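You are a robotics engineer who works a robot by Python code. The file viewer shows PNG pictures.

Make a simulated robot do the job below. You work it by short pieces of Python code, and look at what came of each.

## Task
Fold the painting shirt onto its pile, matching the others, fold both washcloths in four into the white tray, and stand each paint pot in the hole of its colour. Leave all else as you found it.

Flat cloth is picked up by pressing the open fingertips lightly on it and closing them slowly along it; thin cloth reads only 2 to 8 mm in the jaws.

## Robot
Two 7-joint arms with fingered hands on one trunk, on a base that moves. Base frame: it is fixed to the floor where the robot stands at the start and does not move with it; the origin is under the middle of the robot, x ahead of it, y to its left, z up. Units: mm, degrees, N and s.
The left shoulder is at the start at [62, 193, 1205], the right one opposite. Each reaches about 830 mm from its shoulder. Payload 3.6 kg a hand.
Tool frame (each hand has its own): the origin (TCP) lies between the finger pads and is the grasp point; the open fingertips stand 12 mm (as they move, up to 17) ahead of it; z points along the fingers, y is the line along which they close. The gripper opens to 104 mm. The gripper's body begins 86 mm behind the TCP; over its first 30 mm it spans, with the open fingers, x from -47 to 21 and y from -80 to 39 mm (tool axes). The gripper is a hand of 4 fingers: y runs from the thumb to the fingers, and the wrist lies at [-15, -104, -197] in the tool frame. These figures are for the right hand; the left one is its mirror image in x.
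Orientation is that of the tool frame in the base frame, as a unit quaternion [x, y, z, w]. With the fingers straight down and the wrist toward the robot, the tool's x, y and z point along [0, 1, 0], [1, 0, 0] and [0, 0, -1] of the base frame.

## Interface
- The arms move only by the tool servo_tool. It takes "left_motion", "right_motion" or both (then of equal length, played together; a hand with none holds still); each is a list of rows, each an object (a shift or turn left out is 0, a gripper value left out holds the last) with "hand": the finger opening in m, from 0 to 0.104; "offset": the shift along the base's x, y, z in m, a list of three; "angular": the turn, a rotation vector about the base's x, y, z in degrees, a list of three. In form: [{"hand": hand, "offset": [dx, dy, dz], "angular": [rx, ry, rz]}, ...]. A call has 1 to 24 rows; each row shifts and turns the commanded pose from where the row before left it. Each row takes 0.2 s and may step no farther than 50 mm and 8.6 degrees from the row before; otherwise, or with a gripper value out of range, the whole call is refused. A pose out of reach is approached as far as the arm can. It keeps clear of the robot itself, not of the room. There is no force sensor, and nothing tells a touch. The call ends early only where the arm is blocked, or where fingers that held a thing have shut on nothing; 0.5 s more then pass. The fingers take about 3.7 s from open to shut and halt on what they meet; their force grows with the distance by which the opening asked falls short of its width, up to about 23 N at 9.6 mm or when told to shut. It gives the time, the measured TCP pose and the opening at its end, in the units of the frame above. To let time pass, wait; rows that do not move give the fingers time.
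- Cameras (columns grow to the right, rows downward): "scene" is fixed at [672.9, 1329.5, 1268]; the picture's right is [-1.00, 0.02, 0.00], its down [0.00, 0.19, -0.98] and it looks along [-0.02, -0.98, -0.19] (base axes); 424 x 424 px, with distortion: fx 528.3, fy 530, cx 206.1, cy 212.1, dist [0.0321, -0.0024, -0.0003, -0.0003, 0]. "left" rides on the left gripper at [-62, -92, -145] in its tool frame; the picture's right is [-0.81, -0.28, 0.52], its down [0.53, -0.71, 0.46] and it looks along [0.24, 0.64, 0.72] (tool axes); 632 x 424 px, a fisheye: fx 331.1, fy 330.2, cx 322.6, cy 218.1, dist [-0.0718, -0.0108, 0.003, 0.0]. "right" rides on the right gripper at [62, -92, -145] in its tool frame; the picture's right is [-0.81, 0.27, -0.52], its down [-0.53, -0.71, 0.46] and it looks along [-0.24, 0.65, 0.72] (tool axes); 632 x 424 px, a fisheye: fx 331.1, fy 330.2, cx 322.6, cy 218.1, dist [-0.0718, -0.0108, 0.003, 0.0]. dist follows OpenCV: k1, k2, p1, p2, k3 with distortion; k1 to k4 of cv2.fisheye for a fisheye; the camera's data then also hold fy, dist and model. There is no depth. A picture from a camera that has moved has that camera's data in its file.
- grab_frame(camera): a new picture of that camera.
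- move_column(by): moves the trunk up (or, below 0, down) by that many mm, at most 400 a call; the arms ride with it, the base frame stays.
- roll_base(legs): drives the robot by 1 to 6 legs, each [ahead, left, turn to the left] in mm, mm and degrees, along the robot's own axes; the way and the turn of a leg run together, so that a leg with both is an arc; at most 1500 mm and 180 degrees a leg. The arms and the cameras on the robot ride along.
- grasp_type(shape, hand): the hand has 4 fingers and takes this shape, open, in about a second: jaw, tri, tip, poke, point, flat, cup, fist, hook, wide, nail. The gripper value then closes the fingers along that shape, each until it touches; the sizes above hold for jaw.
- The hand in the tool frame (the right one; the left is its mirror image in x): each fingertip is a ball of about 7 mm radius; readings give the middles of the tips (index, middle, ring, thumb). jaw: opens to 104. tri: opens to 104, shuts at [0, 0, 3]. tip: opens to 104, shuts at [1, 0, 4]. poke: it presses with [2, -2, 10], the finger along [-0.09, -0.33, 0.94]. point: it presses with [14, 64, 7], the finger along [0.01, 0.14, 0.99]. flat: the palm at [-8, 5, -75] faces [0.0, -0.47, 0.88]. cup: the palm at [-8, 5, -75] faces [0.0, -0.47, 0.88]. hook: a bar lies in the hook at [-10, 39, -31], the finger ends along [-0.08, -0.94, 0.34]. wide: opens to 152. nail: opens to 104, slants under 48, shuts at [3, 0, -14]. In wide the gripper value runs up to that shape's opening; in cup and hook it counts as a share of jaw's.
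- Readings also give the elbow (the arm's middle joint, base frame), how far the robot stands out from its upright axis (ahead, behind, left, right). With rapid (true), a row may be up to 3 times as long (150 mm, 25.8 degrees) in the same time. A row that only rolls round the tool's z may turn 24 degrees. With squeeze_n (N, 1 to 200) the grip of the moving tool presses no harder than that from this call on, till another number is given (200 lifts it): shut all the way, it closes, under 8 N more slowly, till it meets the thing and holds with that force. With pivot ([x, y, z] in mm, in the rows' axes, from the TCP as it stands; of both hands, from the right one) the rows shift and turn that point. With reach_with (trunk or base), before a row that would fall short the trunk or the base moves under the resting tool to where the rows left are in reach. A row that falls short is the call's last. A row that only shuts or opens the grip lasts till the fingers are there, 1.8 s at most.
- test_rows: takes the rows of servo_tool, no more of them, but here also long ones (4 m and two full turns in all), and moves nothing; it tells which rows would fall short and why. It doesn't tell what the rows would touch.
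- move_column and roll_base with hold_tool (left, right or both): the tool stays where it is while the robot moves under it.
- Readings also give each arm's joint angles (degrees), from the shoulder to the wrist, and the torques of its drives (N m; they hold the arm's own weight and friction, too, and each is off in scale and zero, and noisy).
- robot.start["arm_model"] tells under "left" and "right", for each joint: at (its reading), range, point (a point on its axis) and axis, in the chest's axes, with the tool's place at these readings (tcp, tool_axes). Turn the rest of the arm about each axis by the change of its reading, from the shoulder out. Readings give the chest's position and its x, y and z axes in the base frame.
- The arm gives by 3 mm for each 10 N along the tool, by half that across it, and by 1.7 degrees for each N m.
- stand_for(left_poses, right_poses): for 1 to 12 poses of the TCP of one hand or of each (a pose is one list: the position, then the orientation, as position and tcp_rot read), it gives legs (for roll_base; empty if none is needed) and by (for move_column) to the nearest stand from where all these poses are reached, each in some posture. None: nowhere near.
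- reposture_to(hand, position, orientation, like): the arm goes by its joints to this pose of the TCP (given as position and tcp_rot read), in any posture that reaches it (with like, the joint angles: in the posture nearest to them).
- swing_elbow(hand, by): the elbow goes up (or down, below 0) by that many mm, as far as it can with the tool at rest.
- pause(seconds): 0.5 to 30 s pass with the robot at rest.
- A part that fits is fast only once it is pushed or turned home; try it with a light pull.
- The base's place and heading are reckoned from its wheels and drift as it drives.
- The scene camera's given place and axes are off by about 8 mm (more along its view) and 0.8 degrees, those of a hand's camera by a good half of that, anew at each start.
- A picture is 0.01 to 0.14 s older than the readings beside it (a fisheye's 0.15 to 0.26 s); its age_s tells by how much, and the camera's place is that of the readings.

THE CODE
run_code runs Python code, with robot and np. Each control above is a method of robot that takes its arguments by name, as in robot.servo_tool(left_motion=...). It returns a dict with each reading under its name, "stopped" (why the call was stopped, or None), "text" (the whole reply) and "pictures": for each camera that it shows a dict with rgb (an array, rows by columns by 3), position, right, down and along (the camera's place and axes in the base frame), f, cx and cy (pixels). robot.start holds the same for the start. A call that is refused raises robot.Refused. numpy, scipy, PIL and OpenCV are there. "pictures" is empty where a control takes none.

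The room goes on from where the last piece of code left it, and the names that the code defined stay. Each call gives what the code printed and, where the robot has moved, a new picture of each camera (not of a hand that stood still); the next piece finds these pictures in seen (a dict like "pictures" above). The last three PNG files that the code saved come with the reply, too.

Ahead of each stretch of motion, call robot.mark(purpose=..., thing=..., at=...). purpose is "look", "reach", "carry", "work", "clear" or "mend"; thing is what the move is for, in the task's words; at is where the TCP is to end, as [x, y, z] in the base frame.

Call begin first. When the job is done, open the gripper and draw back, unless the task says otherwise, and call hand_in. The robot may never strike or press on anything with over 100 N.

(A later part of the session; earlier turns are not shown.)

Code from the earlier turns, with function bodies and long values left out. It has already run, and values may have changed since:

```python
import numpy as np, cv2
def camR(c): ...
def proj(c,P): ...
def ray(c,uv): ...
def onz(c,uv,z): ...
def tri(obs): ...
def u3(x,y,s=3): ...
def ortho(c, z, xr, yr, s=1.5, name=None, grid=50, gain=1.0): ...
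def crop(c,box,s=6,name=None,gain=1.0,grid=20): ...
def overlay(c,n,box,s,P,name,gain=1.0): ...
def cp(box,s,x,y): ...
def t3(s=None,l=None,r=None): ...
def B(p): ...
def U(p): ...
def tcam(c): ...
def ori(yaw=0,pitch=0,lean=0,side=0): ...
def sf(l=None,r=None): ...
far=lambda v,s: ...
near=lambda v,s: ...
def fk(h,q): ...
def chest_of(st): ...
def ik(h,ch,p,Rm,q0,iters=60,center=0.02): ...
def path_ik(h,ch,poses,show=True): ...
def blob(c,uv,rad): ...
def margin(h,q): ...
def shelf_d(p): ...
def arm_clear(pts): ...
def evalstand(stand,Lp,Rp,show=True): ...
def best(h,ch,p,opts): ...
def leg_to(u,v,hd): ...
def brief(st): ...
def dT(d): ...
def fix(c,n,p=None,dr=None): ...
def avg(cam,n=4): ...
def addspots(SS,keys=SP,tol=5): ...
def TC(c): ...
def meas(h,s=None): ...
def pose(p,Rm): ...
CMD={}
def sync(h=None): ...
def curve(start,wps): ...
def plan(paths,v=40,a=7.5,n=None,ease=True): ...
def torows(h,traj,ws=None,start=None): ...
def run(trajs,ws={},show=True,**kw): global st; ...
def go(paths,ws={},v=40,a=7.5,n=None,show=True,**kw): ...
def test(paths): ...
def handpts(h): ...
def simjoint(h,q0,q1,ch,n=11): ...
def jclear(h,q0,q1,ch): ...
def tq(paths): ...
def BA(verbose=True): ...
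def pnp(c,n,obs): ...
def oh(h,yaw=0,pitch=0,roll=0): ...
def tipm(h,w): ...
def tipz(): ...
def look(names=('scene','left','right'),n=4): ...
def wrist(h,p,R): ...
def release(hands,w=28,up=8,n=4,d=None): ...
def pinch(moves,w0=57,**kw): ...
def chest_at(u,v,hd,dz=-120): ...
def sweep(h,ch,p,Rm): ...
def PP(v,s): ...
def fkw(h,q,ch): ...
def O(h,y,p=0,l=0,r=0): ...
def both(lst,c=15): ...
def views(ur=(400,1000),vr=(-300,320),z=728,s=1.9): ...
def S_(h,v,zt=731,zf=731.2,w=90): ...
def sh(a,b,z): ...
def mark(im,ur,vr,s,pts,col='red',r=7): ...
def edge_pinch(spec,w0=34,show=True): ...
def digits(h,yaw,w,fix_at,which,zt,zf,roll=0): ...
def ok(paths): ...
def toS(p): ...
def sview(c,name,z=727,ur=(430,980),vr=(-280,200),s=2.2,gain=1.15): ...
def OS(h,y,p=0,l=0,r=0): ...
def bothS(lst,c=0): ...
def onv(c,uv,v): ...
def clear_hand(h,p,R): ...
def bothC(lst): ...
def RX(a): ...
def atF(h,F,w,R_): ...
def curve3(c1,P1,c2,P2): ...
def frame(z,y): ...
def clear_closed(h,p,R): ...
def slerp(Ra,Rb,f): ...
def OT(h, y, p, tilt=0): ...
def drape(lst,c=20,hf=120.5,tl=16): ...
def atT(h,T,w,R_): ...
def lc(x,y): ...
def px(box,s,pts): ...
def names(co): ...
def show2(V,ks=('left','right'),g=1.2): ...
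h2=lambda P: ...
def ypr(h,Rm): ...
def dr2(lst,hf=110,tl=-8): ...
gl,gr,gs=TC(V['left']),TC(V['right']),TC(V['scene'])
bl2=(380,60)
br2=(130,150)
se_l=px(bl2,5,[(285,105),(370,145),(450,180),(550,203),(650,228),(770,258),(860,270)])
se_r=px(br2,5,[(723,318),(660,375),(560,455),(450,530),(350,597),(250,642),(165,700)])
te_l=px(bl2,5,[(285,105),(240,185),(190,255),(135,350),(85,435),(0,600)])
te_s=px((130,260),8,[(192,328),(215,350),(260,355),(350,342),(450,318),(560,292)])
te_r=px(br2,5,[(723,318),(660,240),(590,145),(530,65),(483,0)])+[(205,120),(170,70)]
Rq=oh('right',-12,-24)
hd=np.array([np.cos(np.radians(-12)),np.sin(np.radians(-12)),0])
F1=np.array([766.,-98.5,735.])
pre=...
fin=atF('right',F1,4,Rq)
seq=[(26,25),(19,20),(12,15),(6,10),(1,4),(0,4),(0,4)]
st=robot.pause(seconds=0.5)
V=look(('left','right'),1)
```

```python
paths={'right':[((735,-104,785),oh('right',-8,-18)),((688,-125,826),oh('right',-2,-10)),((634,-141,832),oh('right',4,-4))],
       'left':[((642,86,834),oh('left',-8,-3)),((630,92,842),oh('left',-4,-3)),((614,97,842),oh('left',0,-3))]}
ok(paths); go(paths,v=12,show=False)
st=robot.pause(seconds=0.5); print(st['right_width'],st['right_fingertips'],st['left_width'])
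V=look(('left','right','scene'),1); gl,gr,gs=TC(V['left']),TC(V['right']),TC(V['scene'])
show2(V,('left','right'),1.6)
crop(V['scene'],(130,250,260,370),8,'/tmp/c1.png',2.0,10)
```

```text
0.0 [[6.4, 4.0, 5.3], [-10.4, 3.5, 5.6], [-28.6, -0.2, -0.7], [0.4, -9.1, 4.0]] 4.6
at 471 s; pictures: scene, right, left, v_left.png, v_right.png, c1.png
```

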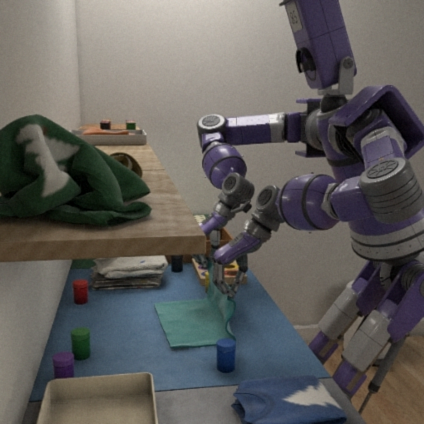

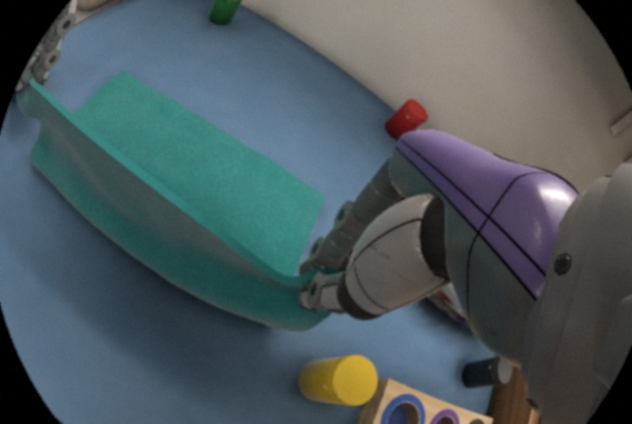

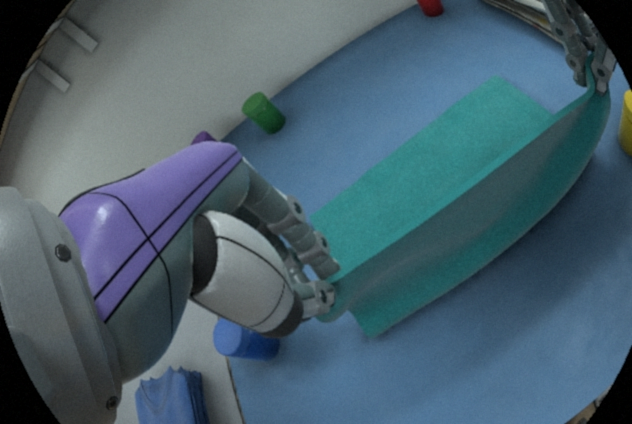

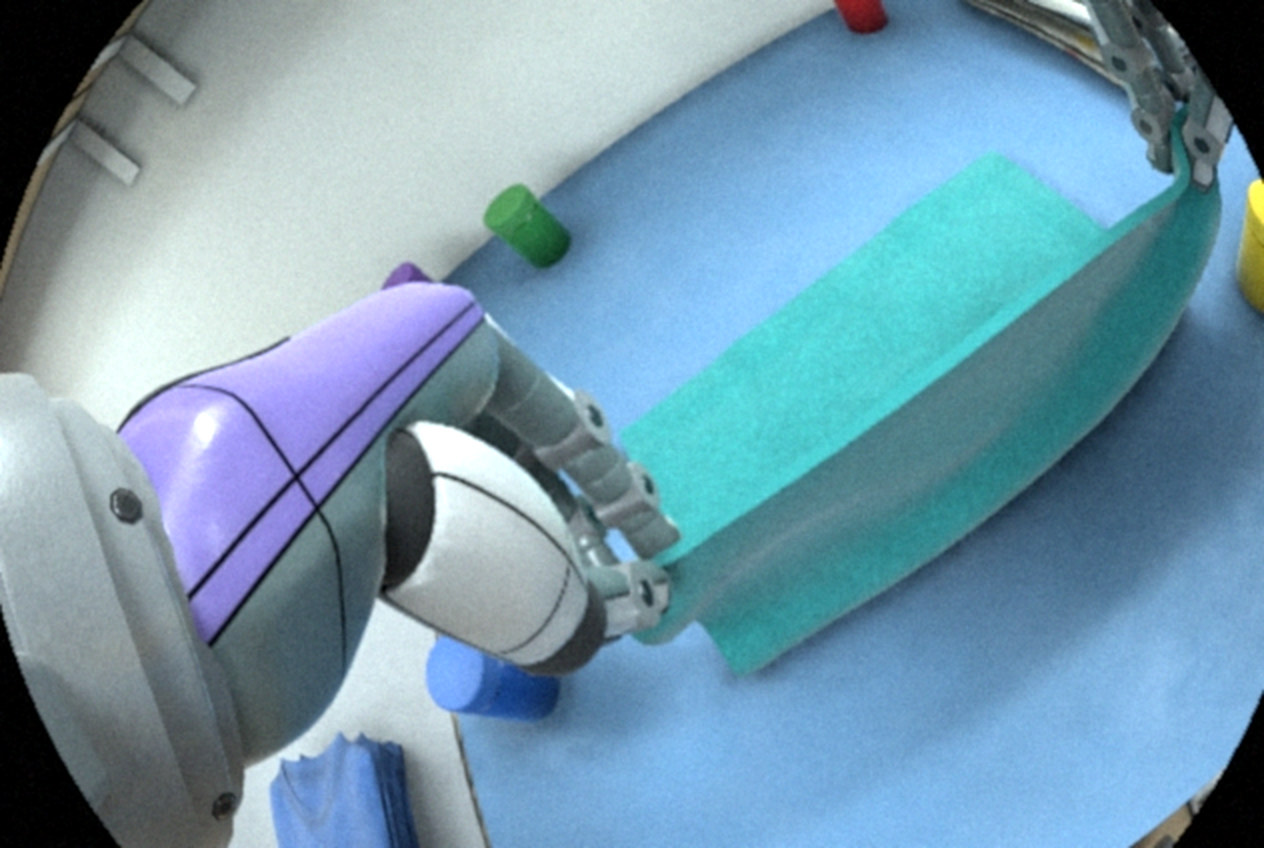

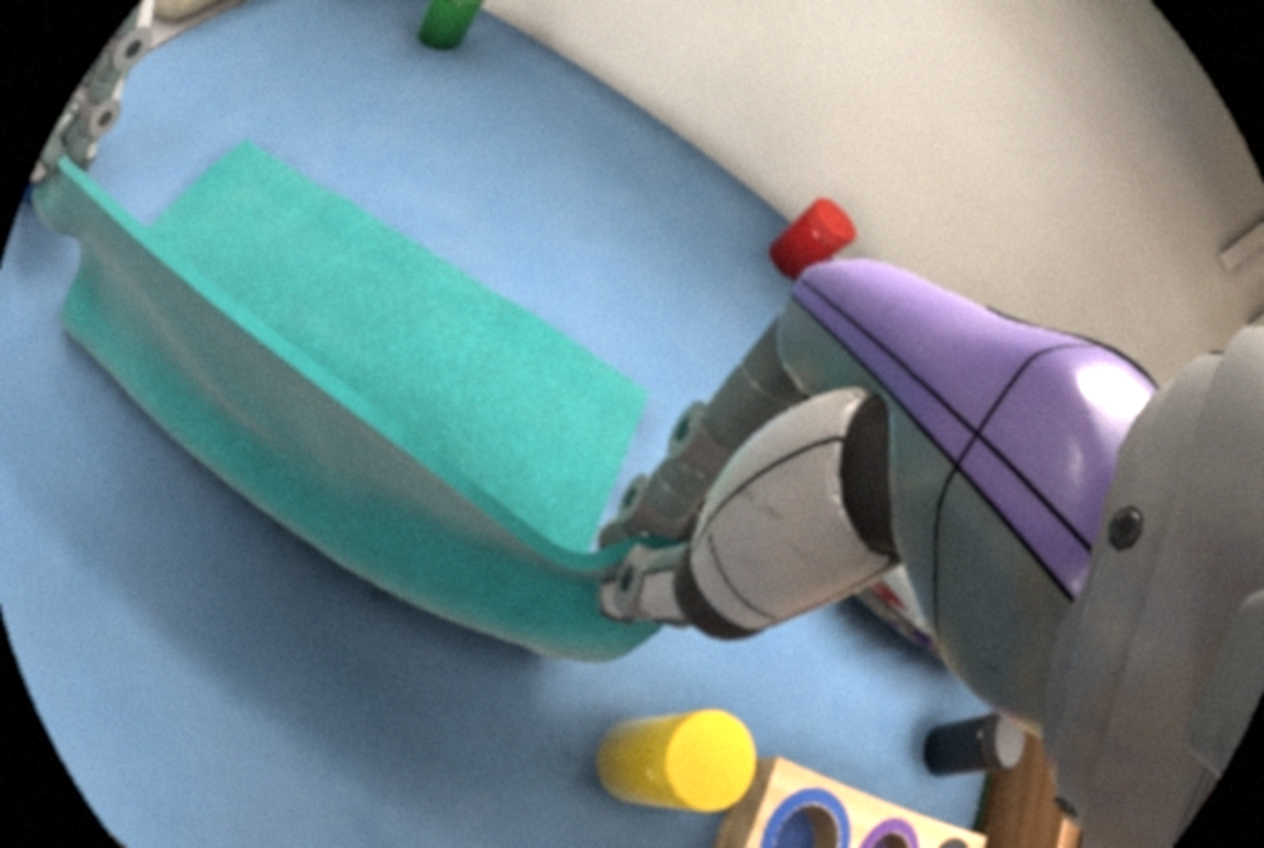

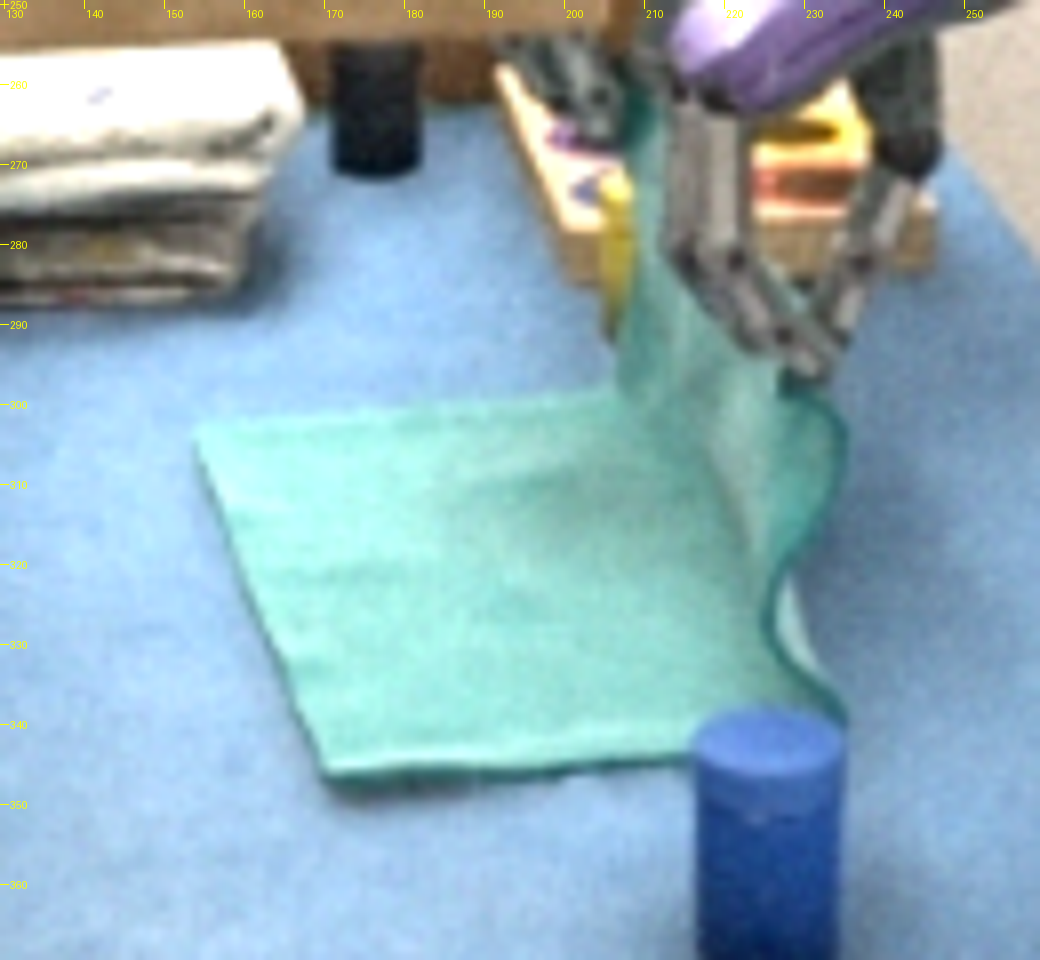

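```python
V=look(('left','right','scene'),3); gl,gr,gs=TC(V['left']),TC(V['right']),TC(V['scene'])
print('B',onz(gr,(123,70),726),'D',tri([(gl,(496.5,74.5)),(gr,(324,197.5))]))
print('left fold',tri([(gl,(370,338)),(gr,(30.5,162))]))
top_l=h2([(655,560),(700,530),(800,465),(900,385),(1000,310),(1100,238),(1165,190),(1178,150)]); top_r=h2([(62,158),(150,232),(250,312),(350,385),(450,462),(540,535),(590,555),(650,538)])
P=curve3(gl,top_l,gr,top_r); print(np.round(P))
crop(V['left'],(280,250,400,350),8,'/tmp/c2.png',1.9,20)
crop(V['left'],(540,10,632,130),8,'/tmp/c3.png',1.9,20)
```

```text
B [759.6 131.6 726. ] D (array([ 780.3, -147.4,  725.4]), [0.31909768381083703, 0.3436749196352034])
left fold (array([606.9, 119.5, 726. ]), [0.8716096703870861, 0.813396367913785])
[[ 615.   90.  842.]
 [ 615.   74.  845.]
 [ 636.   47.  809.]
 [ 618.   10.  846.]
 [ 622.  -27.  841.]
 [ 630.  -80.  826.]
 [ 629. -122.  825.]
 [ 600.  -81.  887.]]
at 471 s; pictures: c2.png, c3.png
```

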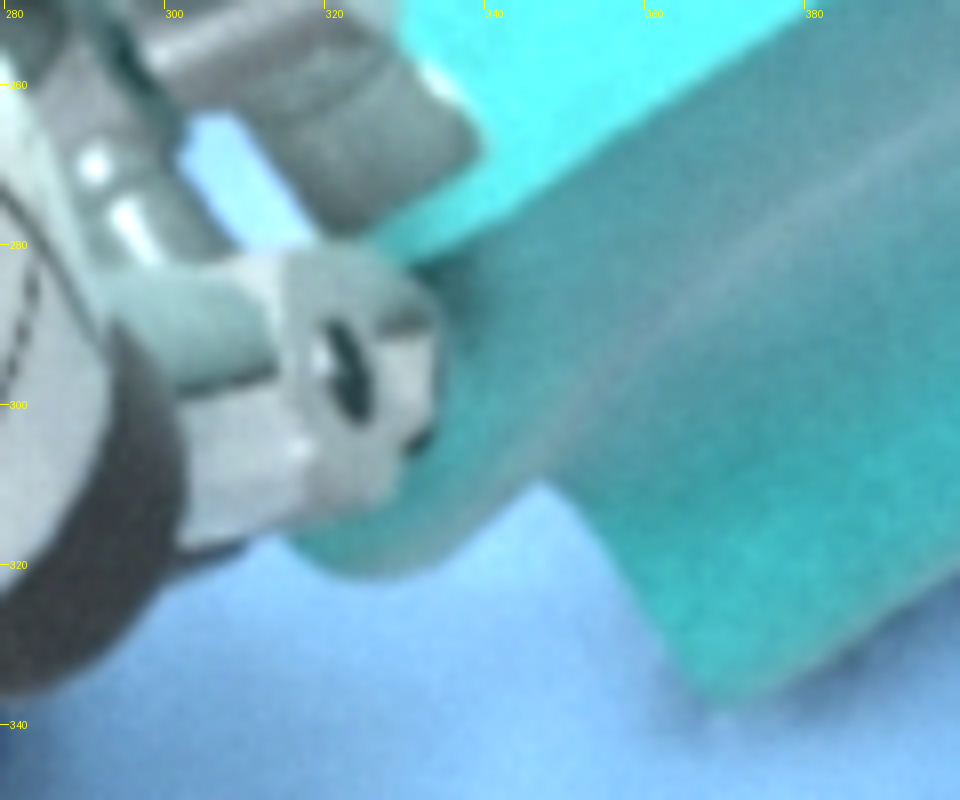

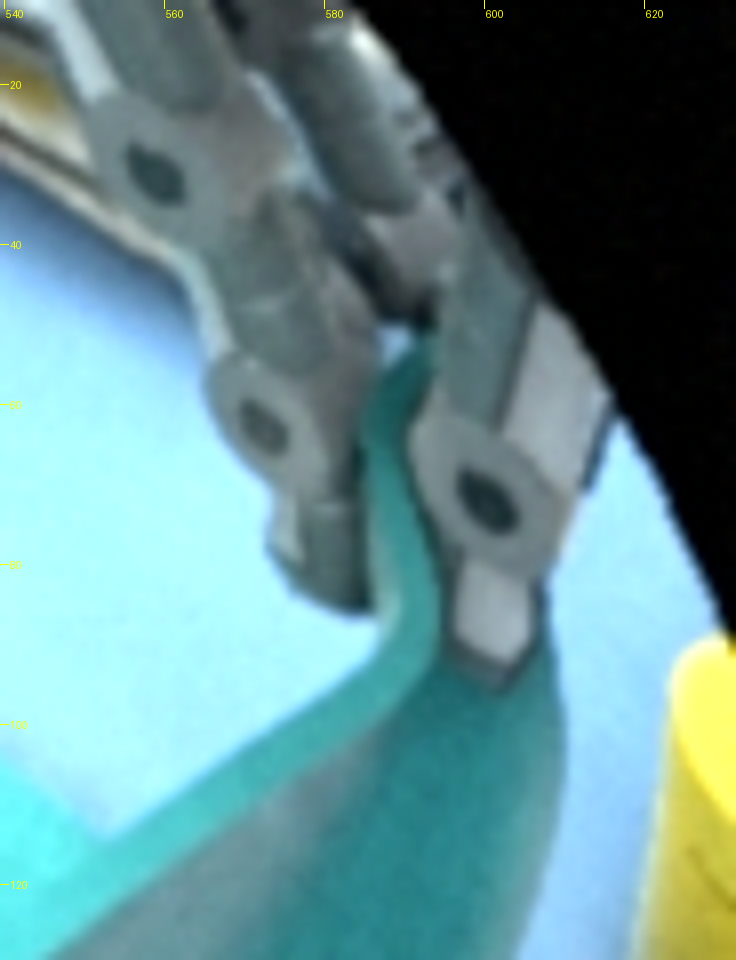

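```python
paths={'right':[((665,-138,820),oh('right',4,-9)),((705,-134,793),oh('right',4,-14)),((739,-131,765),oh('right',4,-18)),((753,-129,749),oh('right',4,-20))],
       'left':[((648,101,832),oh('left',2,-8)),((695,106,801),oh('left',4,-13)),((734,110,766),oh('left',4,-17)),((749,112,746),oh('left',4,-19))]}
ok(paths); go(paths,v=13,show=False)
st=robot.pause(seconds=0.5); print(st['right_width'],st['right_fingertips'],st['left_width'])
V=look(('left','right','scene'),2); gl,gr,gs=TC(V['left']),TC(V['right']),TC(V['scene'])
ortho(gl,731,(590,820),(-200,160),3,'/tmp/o1.png',20,1.6)
ortho(gr,731,(590,820),(-200,160),3,'/tmp/o2.png',20,1.6)
crop(V['scene'],(130,260,250,370),8,'/tmp/c1.png',2.0,10)
```

```text
0.0 [[5.9, 4.5, 4.7], [-10.4, 3.5, 5.6], [-28.6, -0.2, -0.7], [0.7, -9.6, 4.2]] 3.4
at 475 s; pictures: scene, right, left, o1.png, o2.png, c1.png
```

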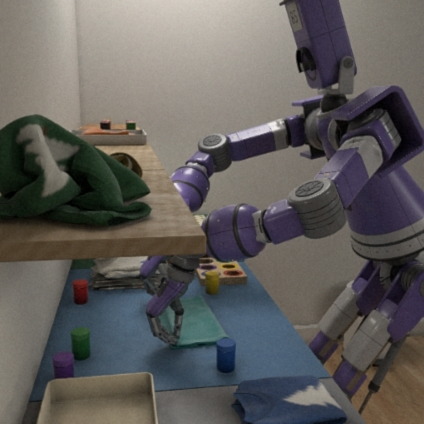

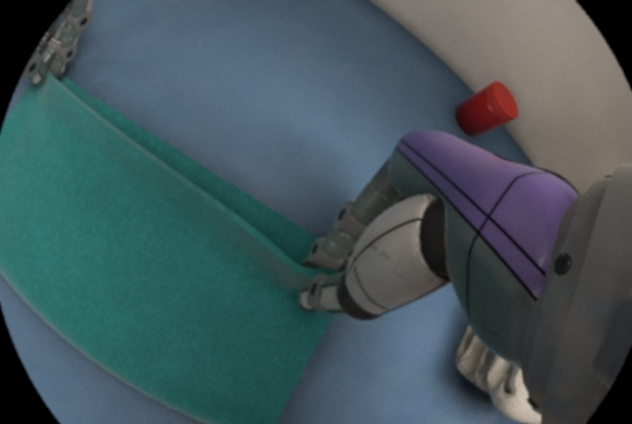

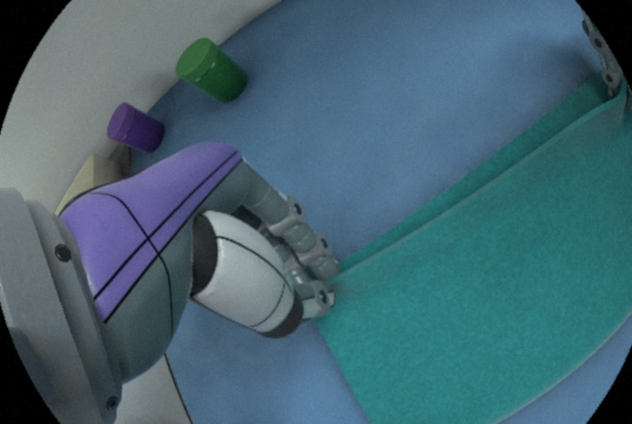

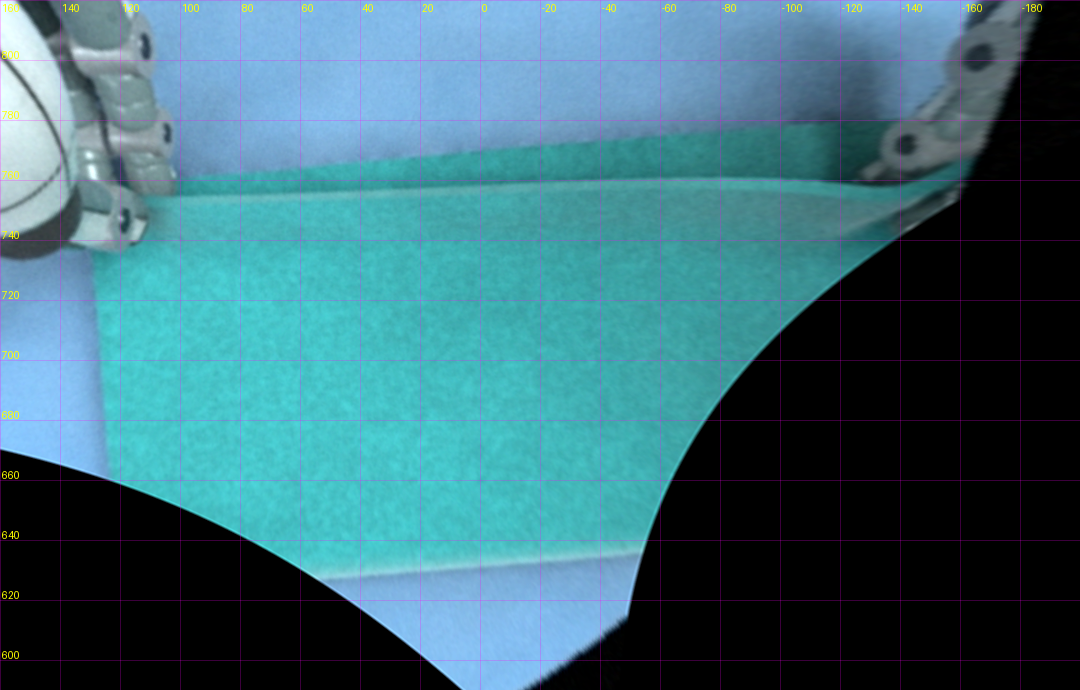

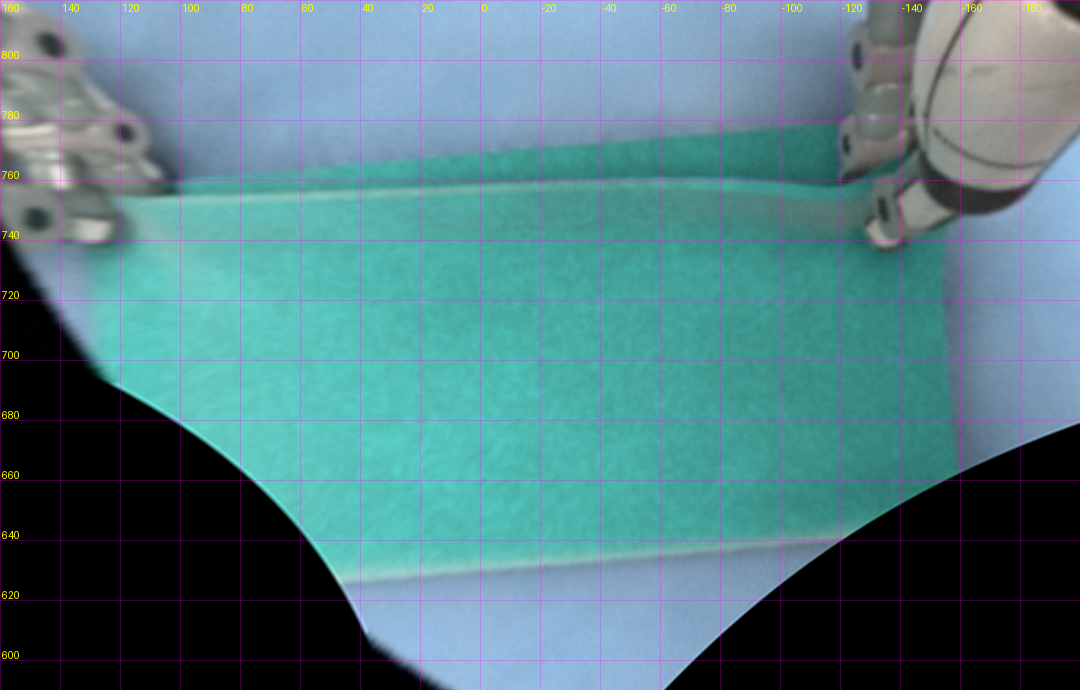

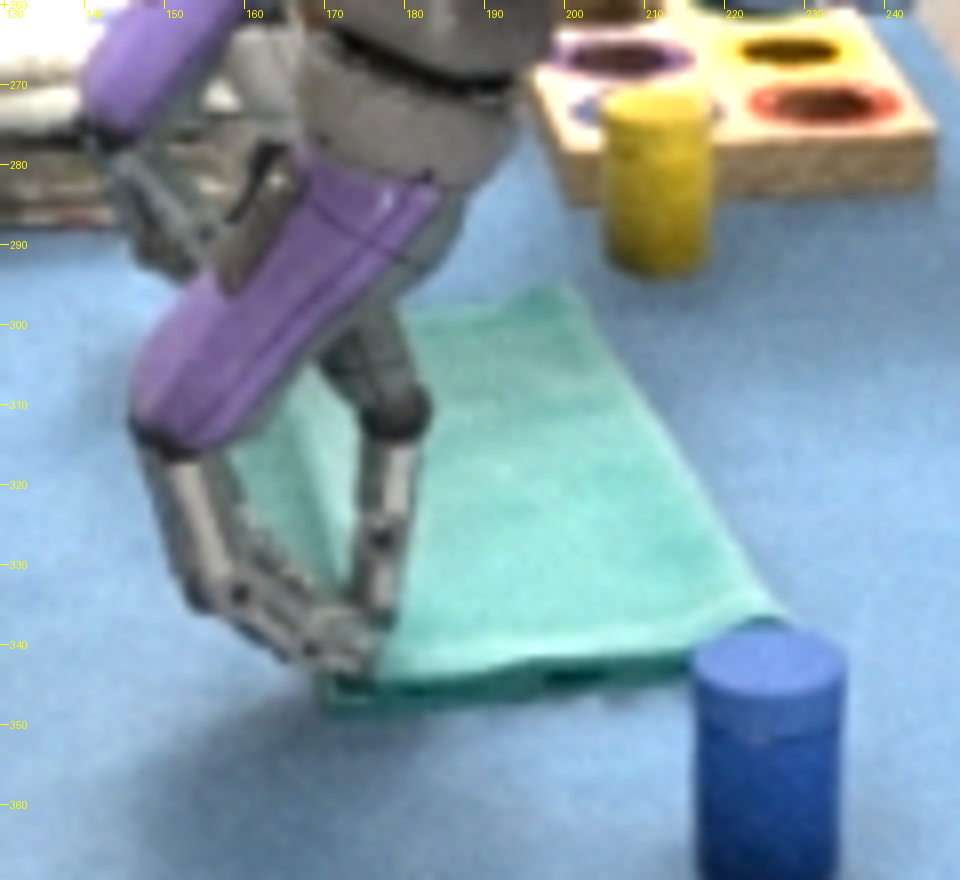

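```python
robot.mark(purpose='clear',thing='teal washcloth',at=[float(x) for x in B((715,-205,850))])
pl,Rl=CMD['left']; pr,Rr2=CMD['right']
tr={'left':[(pl+np.array(d),Rl) for d in [(2,0,-2),(4,0,-2),(8,0,-1),(12,0,4),(13,0,14)]],
    'right':[(pr+np.array(d),Rr2) for d in [(3,0,-2),(5,0,-3),(9,0,-2),(14,0,3),(16,0,14)]]}
run(tr,{'left':[0,14,24,28,28],'right':[0,14,24,28,28]},show=False)
paths={'left':[((752,112,785),oh('left',0,-14)),((705,112,800),oh('left',-4,-6)),((665,112,795),oh('left',-4,0))],
       'right':[((765,-140,795),O('right',10,-14)),((740,-175,830),O('right',28,-4)),((720,-200,850),O('right',45,4))]}
ok(paths); go(paths,v=26,show=False)
st=robot.pause(seconds=0.5)
V=look(('left','right','scene'),3); gl,gr,gs=TC(V['left']),TC(V['right']),TC(V['scene']); VJ=V
ortho(gl,731,(590,820),(-200,160),3,'/tmp/o1.png',20,1.6)
ortho(gr,731,(590,820),(-200,160),3,'/tmp/o2.png',20,1.6)
crop(V['scene'],(130,260,250,370),8,'/tmp/c1.png',2.0,10)
```

```text
at 479 s; pictures: scene, right, left, o1.png, o2.png, c1.png
```

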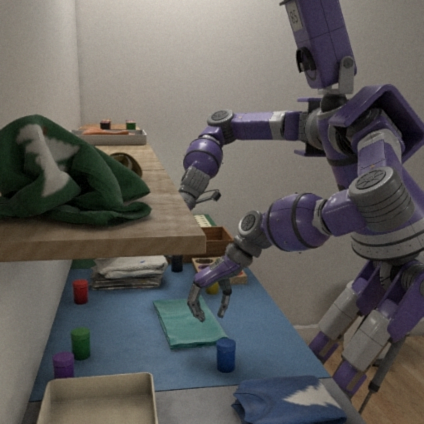

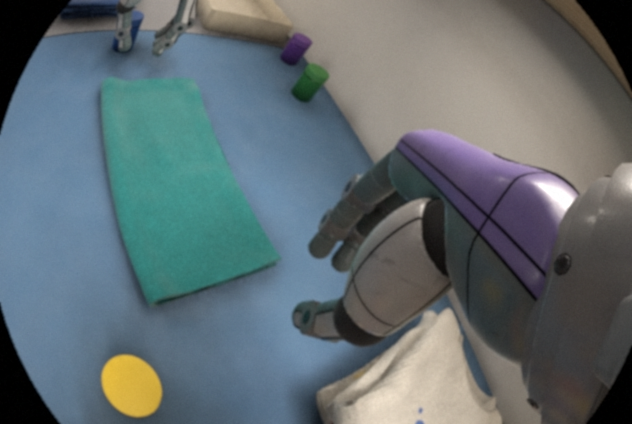

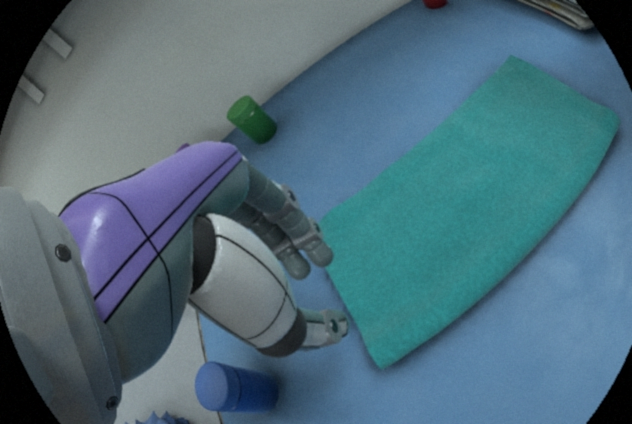

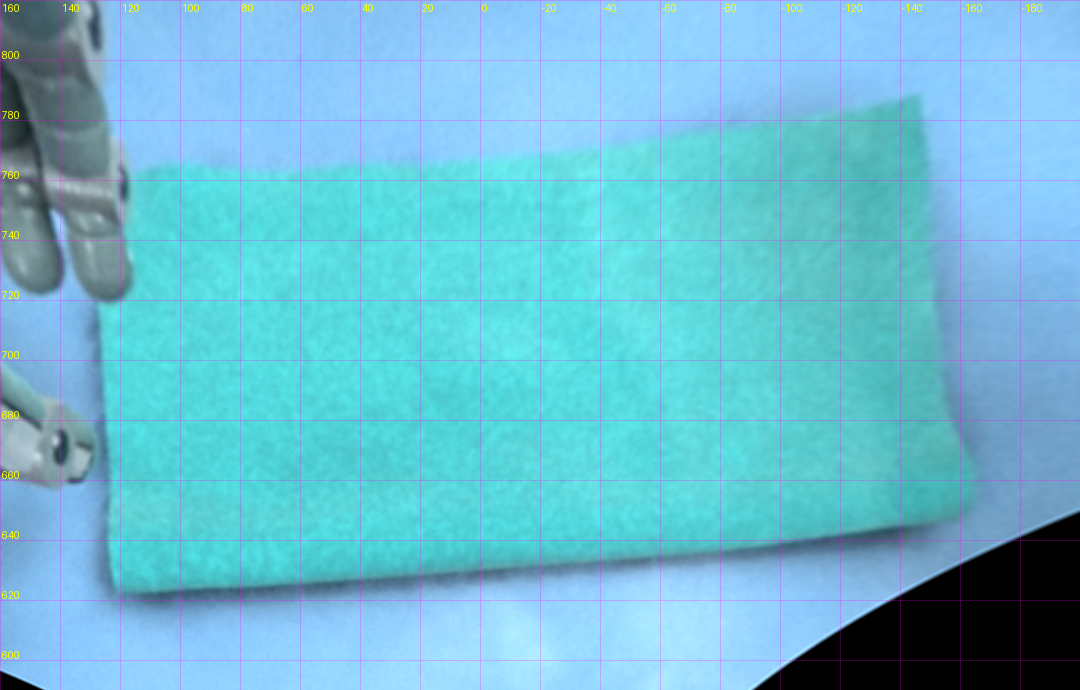

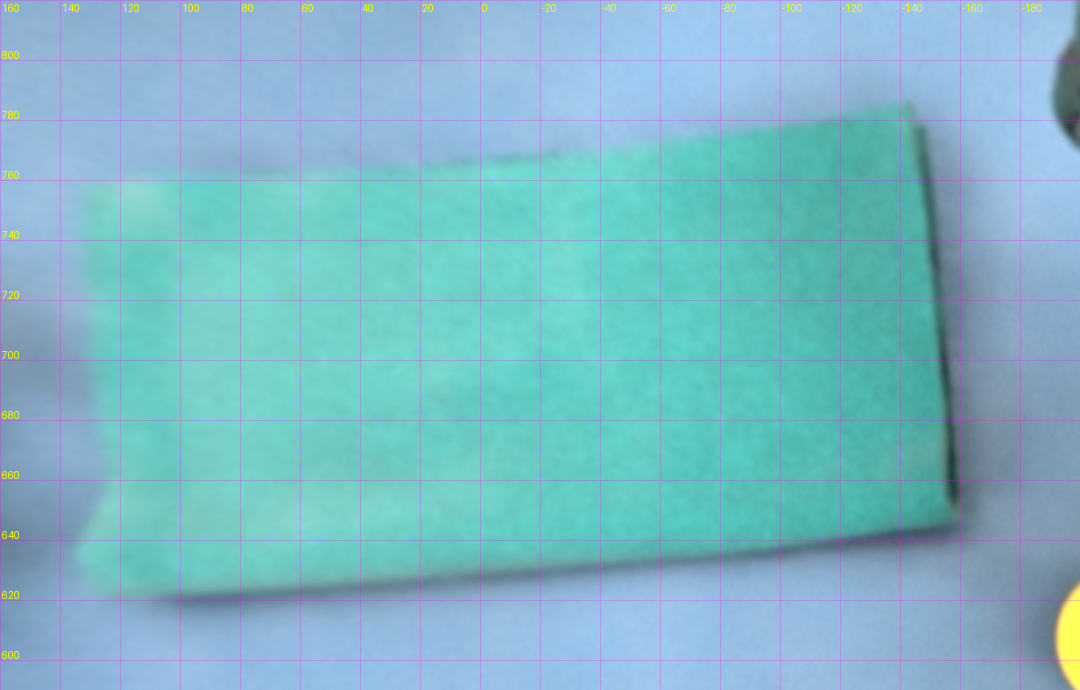

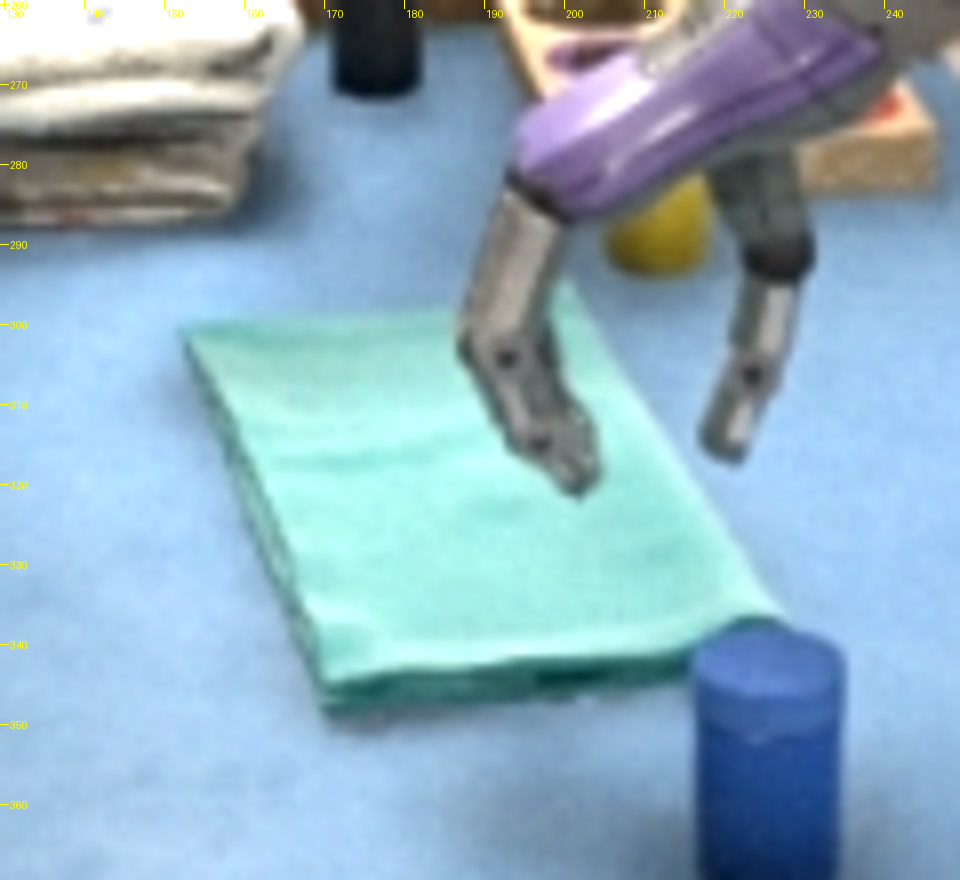

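```python
cors=np.array([(622,122),(759.5,131.5),(781.5,-147),(645,-158)]); cen=cors.mean(0); vv=(cors[0]+cors[1]-cors[2]-cors[3]); vv/=np.linalg.norm(vv); yawS=np.degrees(np.arctan2(vv[1],vv[0])); print(cen,yawS)
w0=64
pM,RM=digits('right',yawS,w0,cen+[-2,0]-vv*(w0+15)/2,'t',733.8,733.8); print(pM)
paths={'right':[((712,-110,830),oh('right',70,3)),(pM+[0,-8,45],RM),(pM+[0,0,12],RM)],
       'left':[((655,135,825),oh('left',-18,3)),((645,160,848),oh('left',-36,6)),((640,172,855),oh('left',-48,8))]}
ok(paths); evalstand((213,-128,0,-10),[paths['left'][-1]],[(pM,RM)])
robot.mark(purpose='reach',thing='teal washcloth',at=[float(x) for x in B(pM)])
go(paths,{'right':w0},v=26,show=False)
go({'right':[(pM,RM)]},v=6,n=3,show=False)
st=robot.pause(seconds=0.5); tipz(); print(meas('right')[0],st['right_fingertips'])
V=look(('left','right','scene'),2); gl,gr,gs=TC(V['left']),TC(V['right']),TC(V['scene'])
show2(V,('left','right'),1.6)
```

```text
[702.  -12.9] 94.60653938383516
[700.  -12.9 737.3]
   left (640, 172, 855) m 34 [ 16.  66.  -2. 110.  90. -49. -40.] elb [ 284.  349. 1064.] ez 898..1191 shelf 238
   right [700.  -12.9 737.3] m 29 [ 85.   6. -90.  57.  99. -46. -58.] elb [ 548. -324. 1037.] ez 954..1119 shelf 199
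left [853.7 854.9 858.1 849.8] [7.02, 6.72, 6.57, 1.19, 0.41, 0.52, -0.02]
right [735.  734.7 739.2 734.9] [14.85, -0.74, 4.55, -2.18, 0.38, 0.12, -0.19]
[699.9 -11.9 738.6] [[6.3, 38.5, 4.1], [-11.1, 39.0, 4.3], [-27.0, 39.6, -0.3], [0.1, -40.2, 3.2]]
at 484 s; pictures: scene, right, left, v_left.png, v_right.png
```

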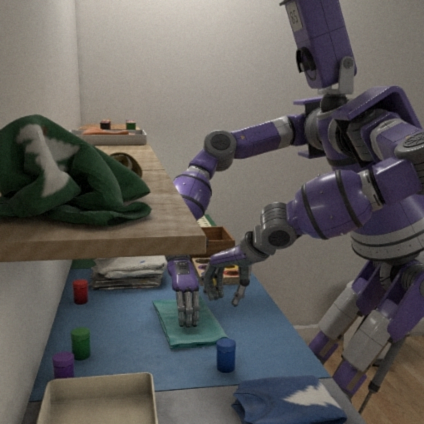

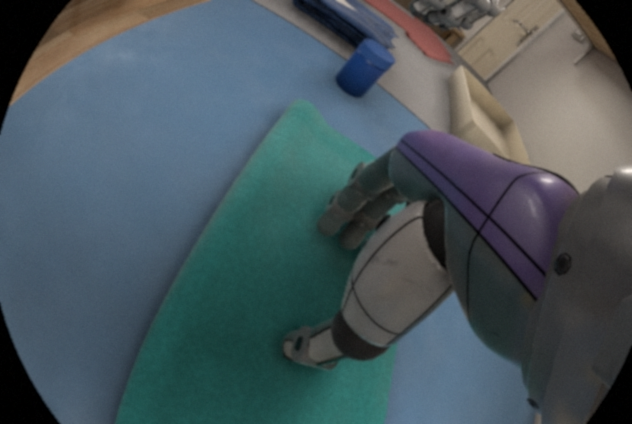

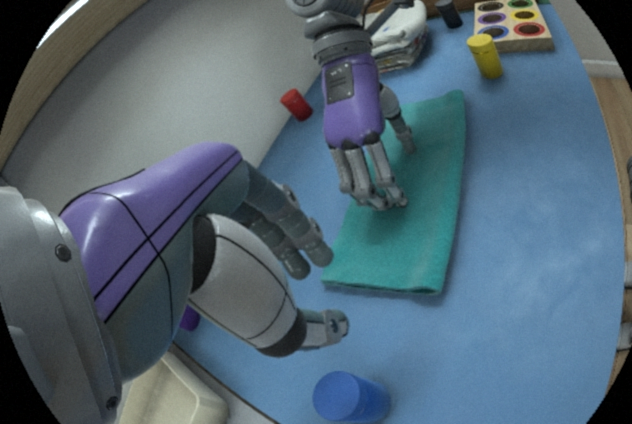

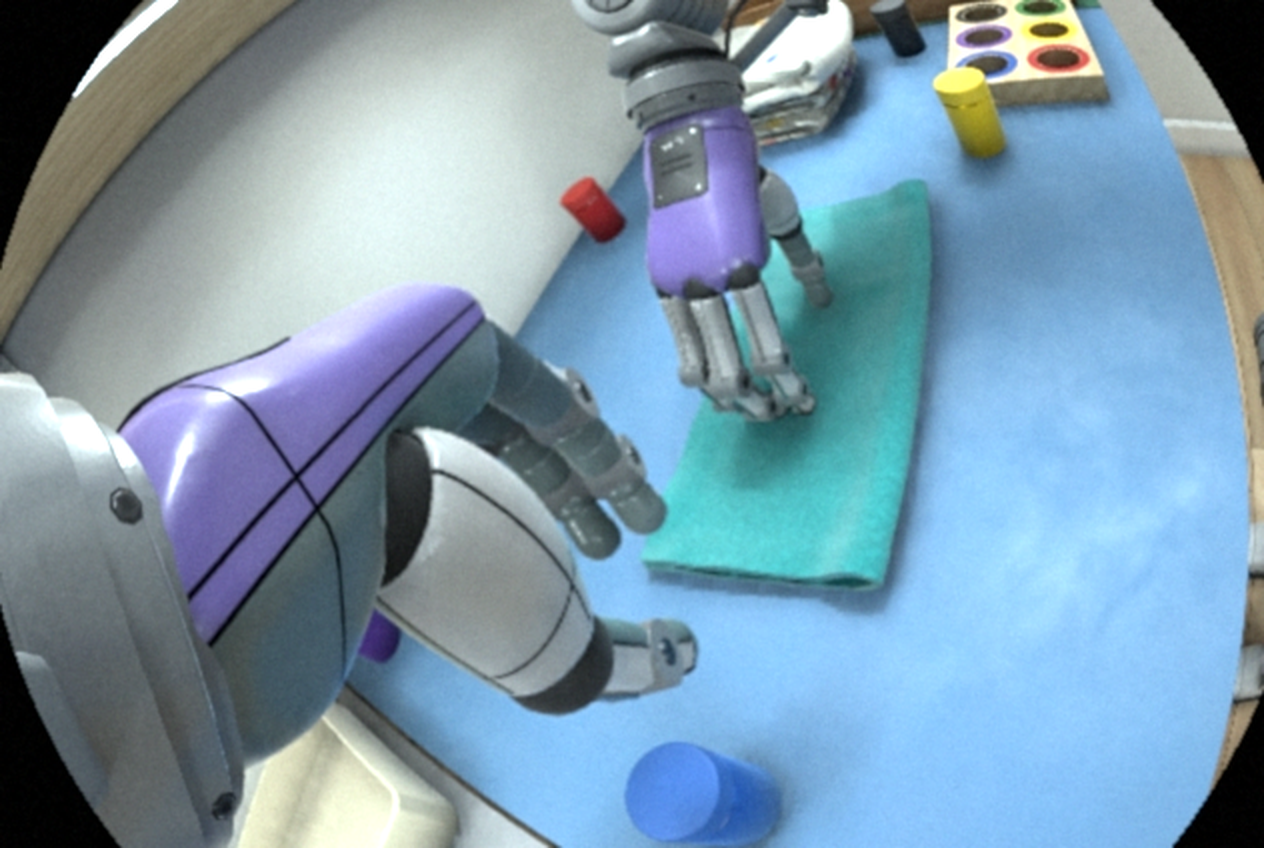

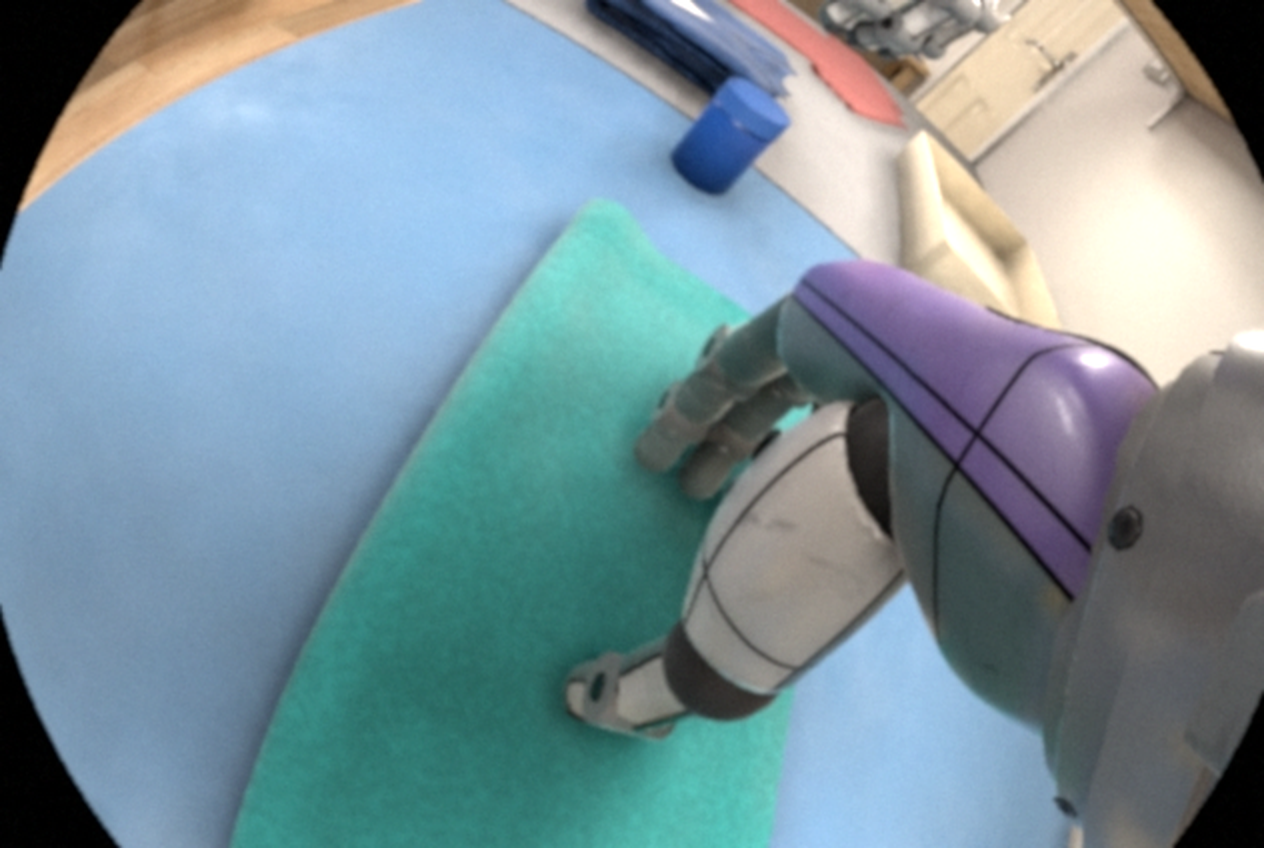

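```python
run({'right':[(pM,RM)]*7},{'right':[59,54,49,44,39,34,30]},show=False)
st=robot.pause(seconds=0.5); tipz(); print(meas('right')[0],st['right_width'],st['right_fingertips'])
V=look(('left','right','scene'),2); gl,gr,gs=TC(V['left']),TC(V['right']),TC(V['scene'])
crop(V['left'],(310,70,500,310),4,'/tmp/c2.png',1.9,20)
show2(V,('right',),1.6)
crop(V['scene'],(130,260,250,370),8,'/tmp/c1.png',2.0,10)
```

```text
left [853.8 855.  858.2 849.9] [7.04, 6.76, 6.59, 1.16, 0.41, 0.53, -0.03]
right [734.9 736.1 738.4 736.6] [14.64, -1.03, 4.53, -2.26, 0.33, 0.12, -0.17]
[700.  -11.9 738.6] 23.2 [[6.2, 17.9, 4.0], [-11.7, 18.7, 2.7], [-27.0, 14.3, 0.2], [-0.3, -16.9, 1.8]]
at 486 s; pictures: scene, right, c2.png, v_right.png, c1.png
```

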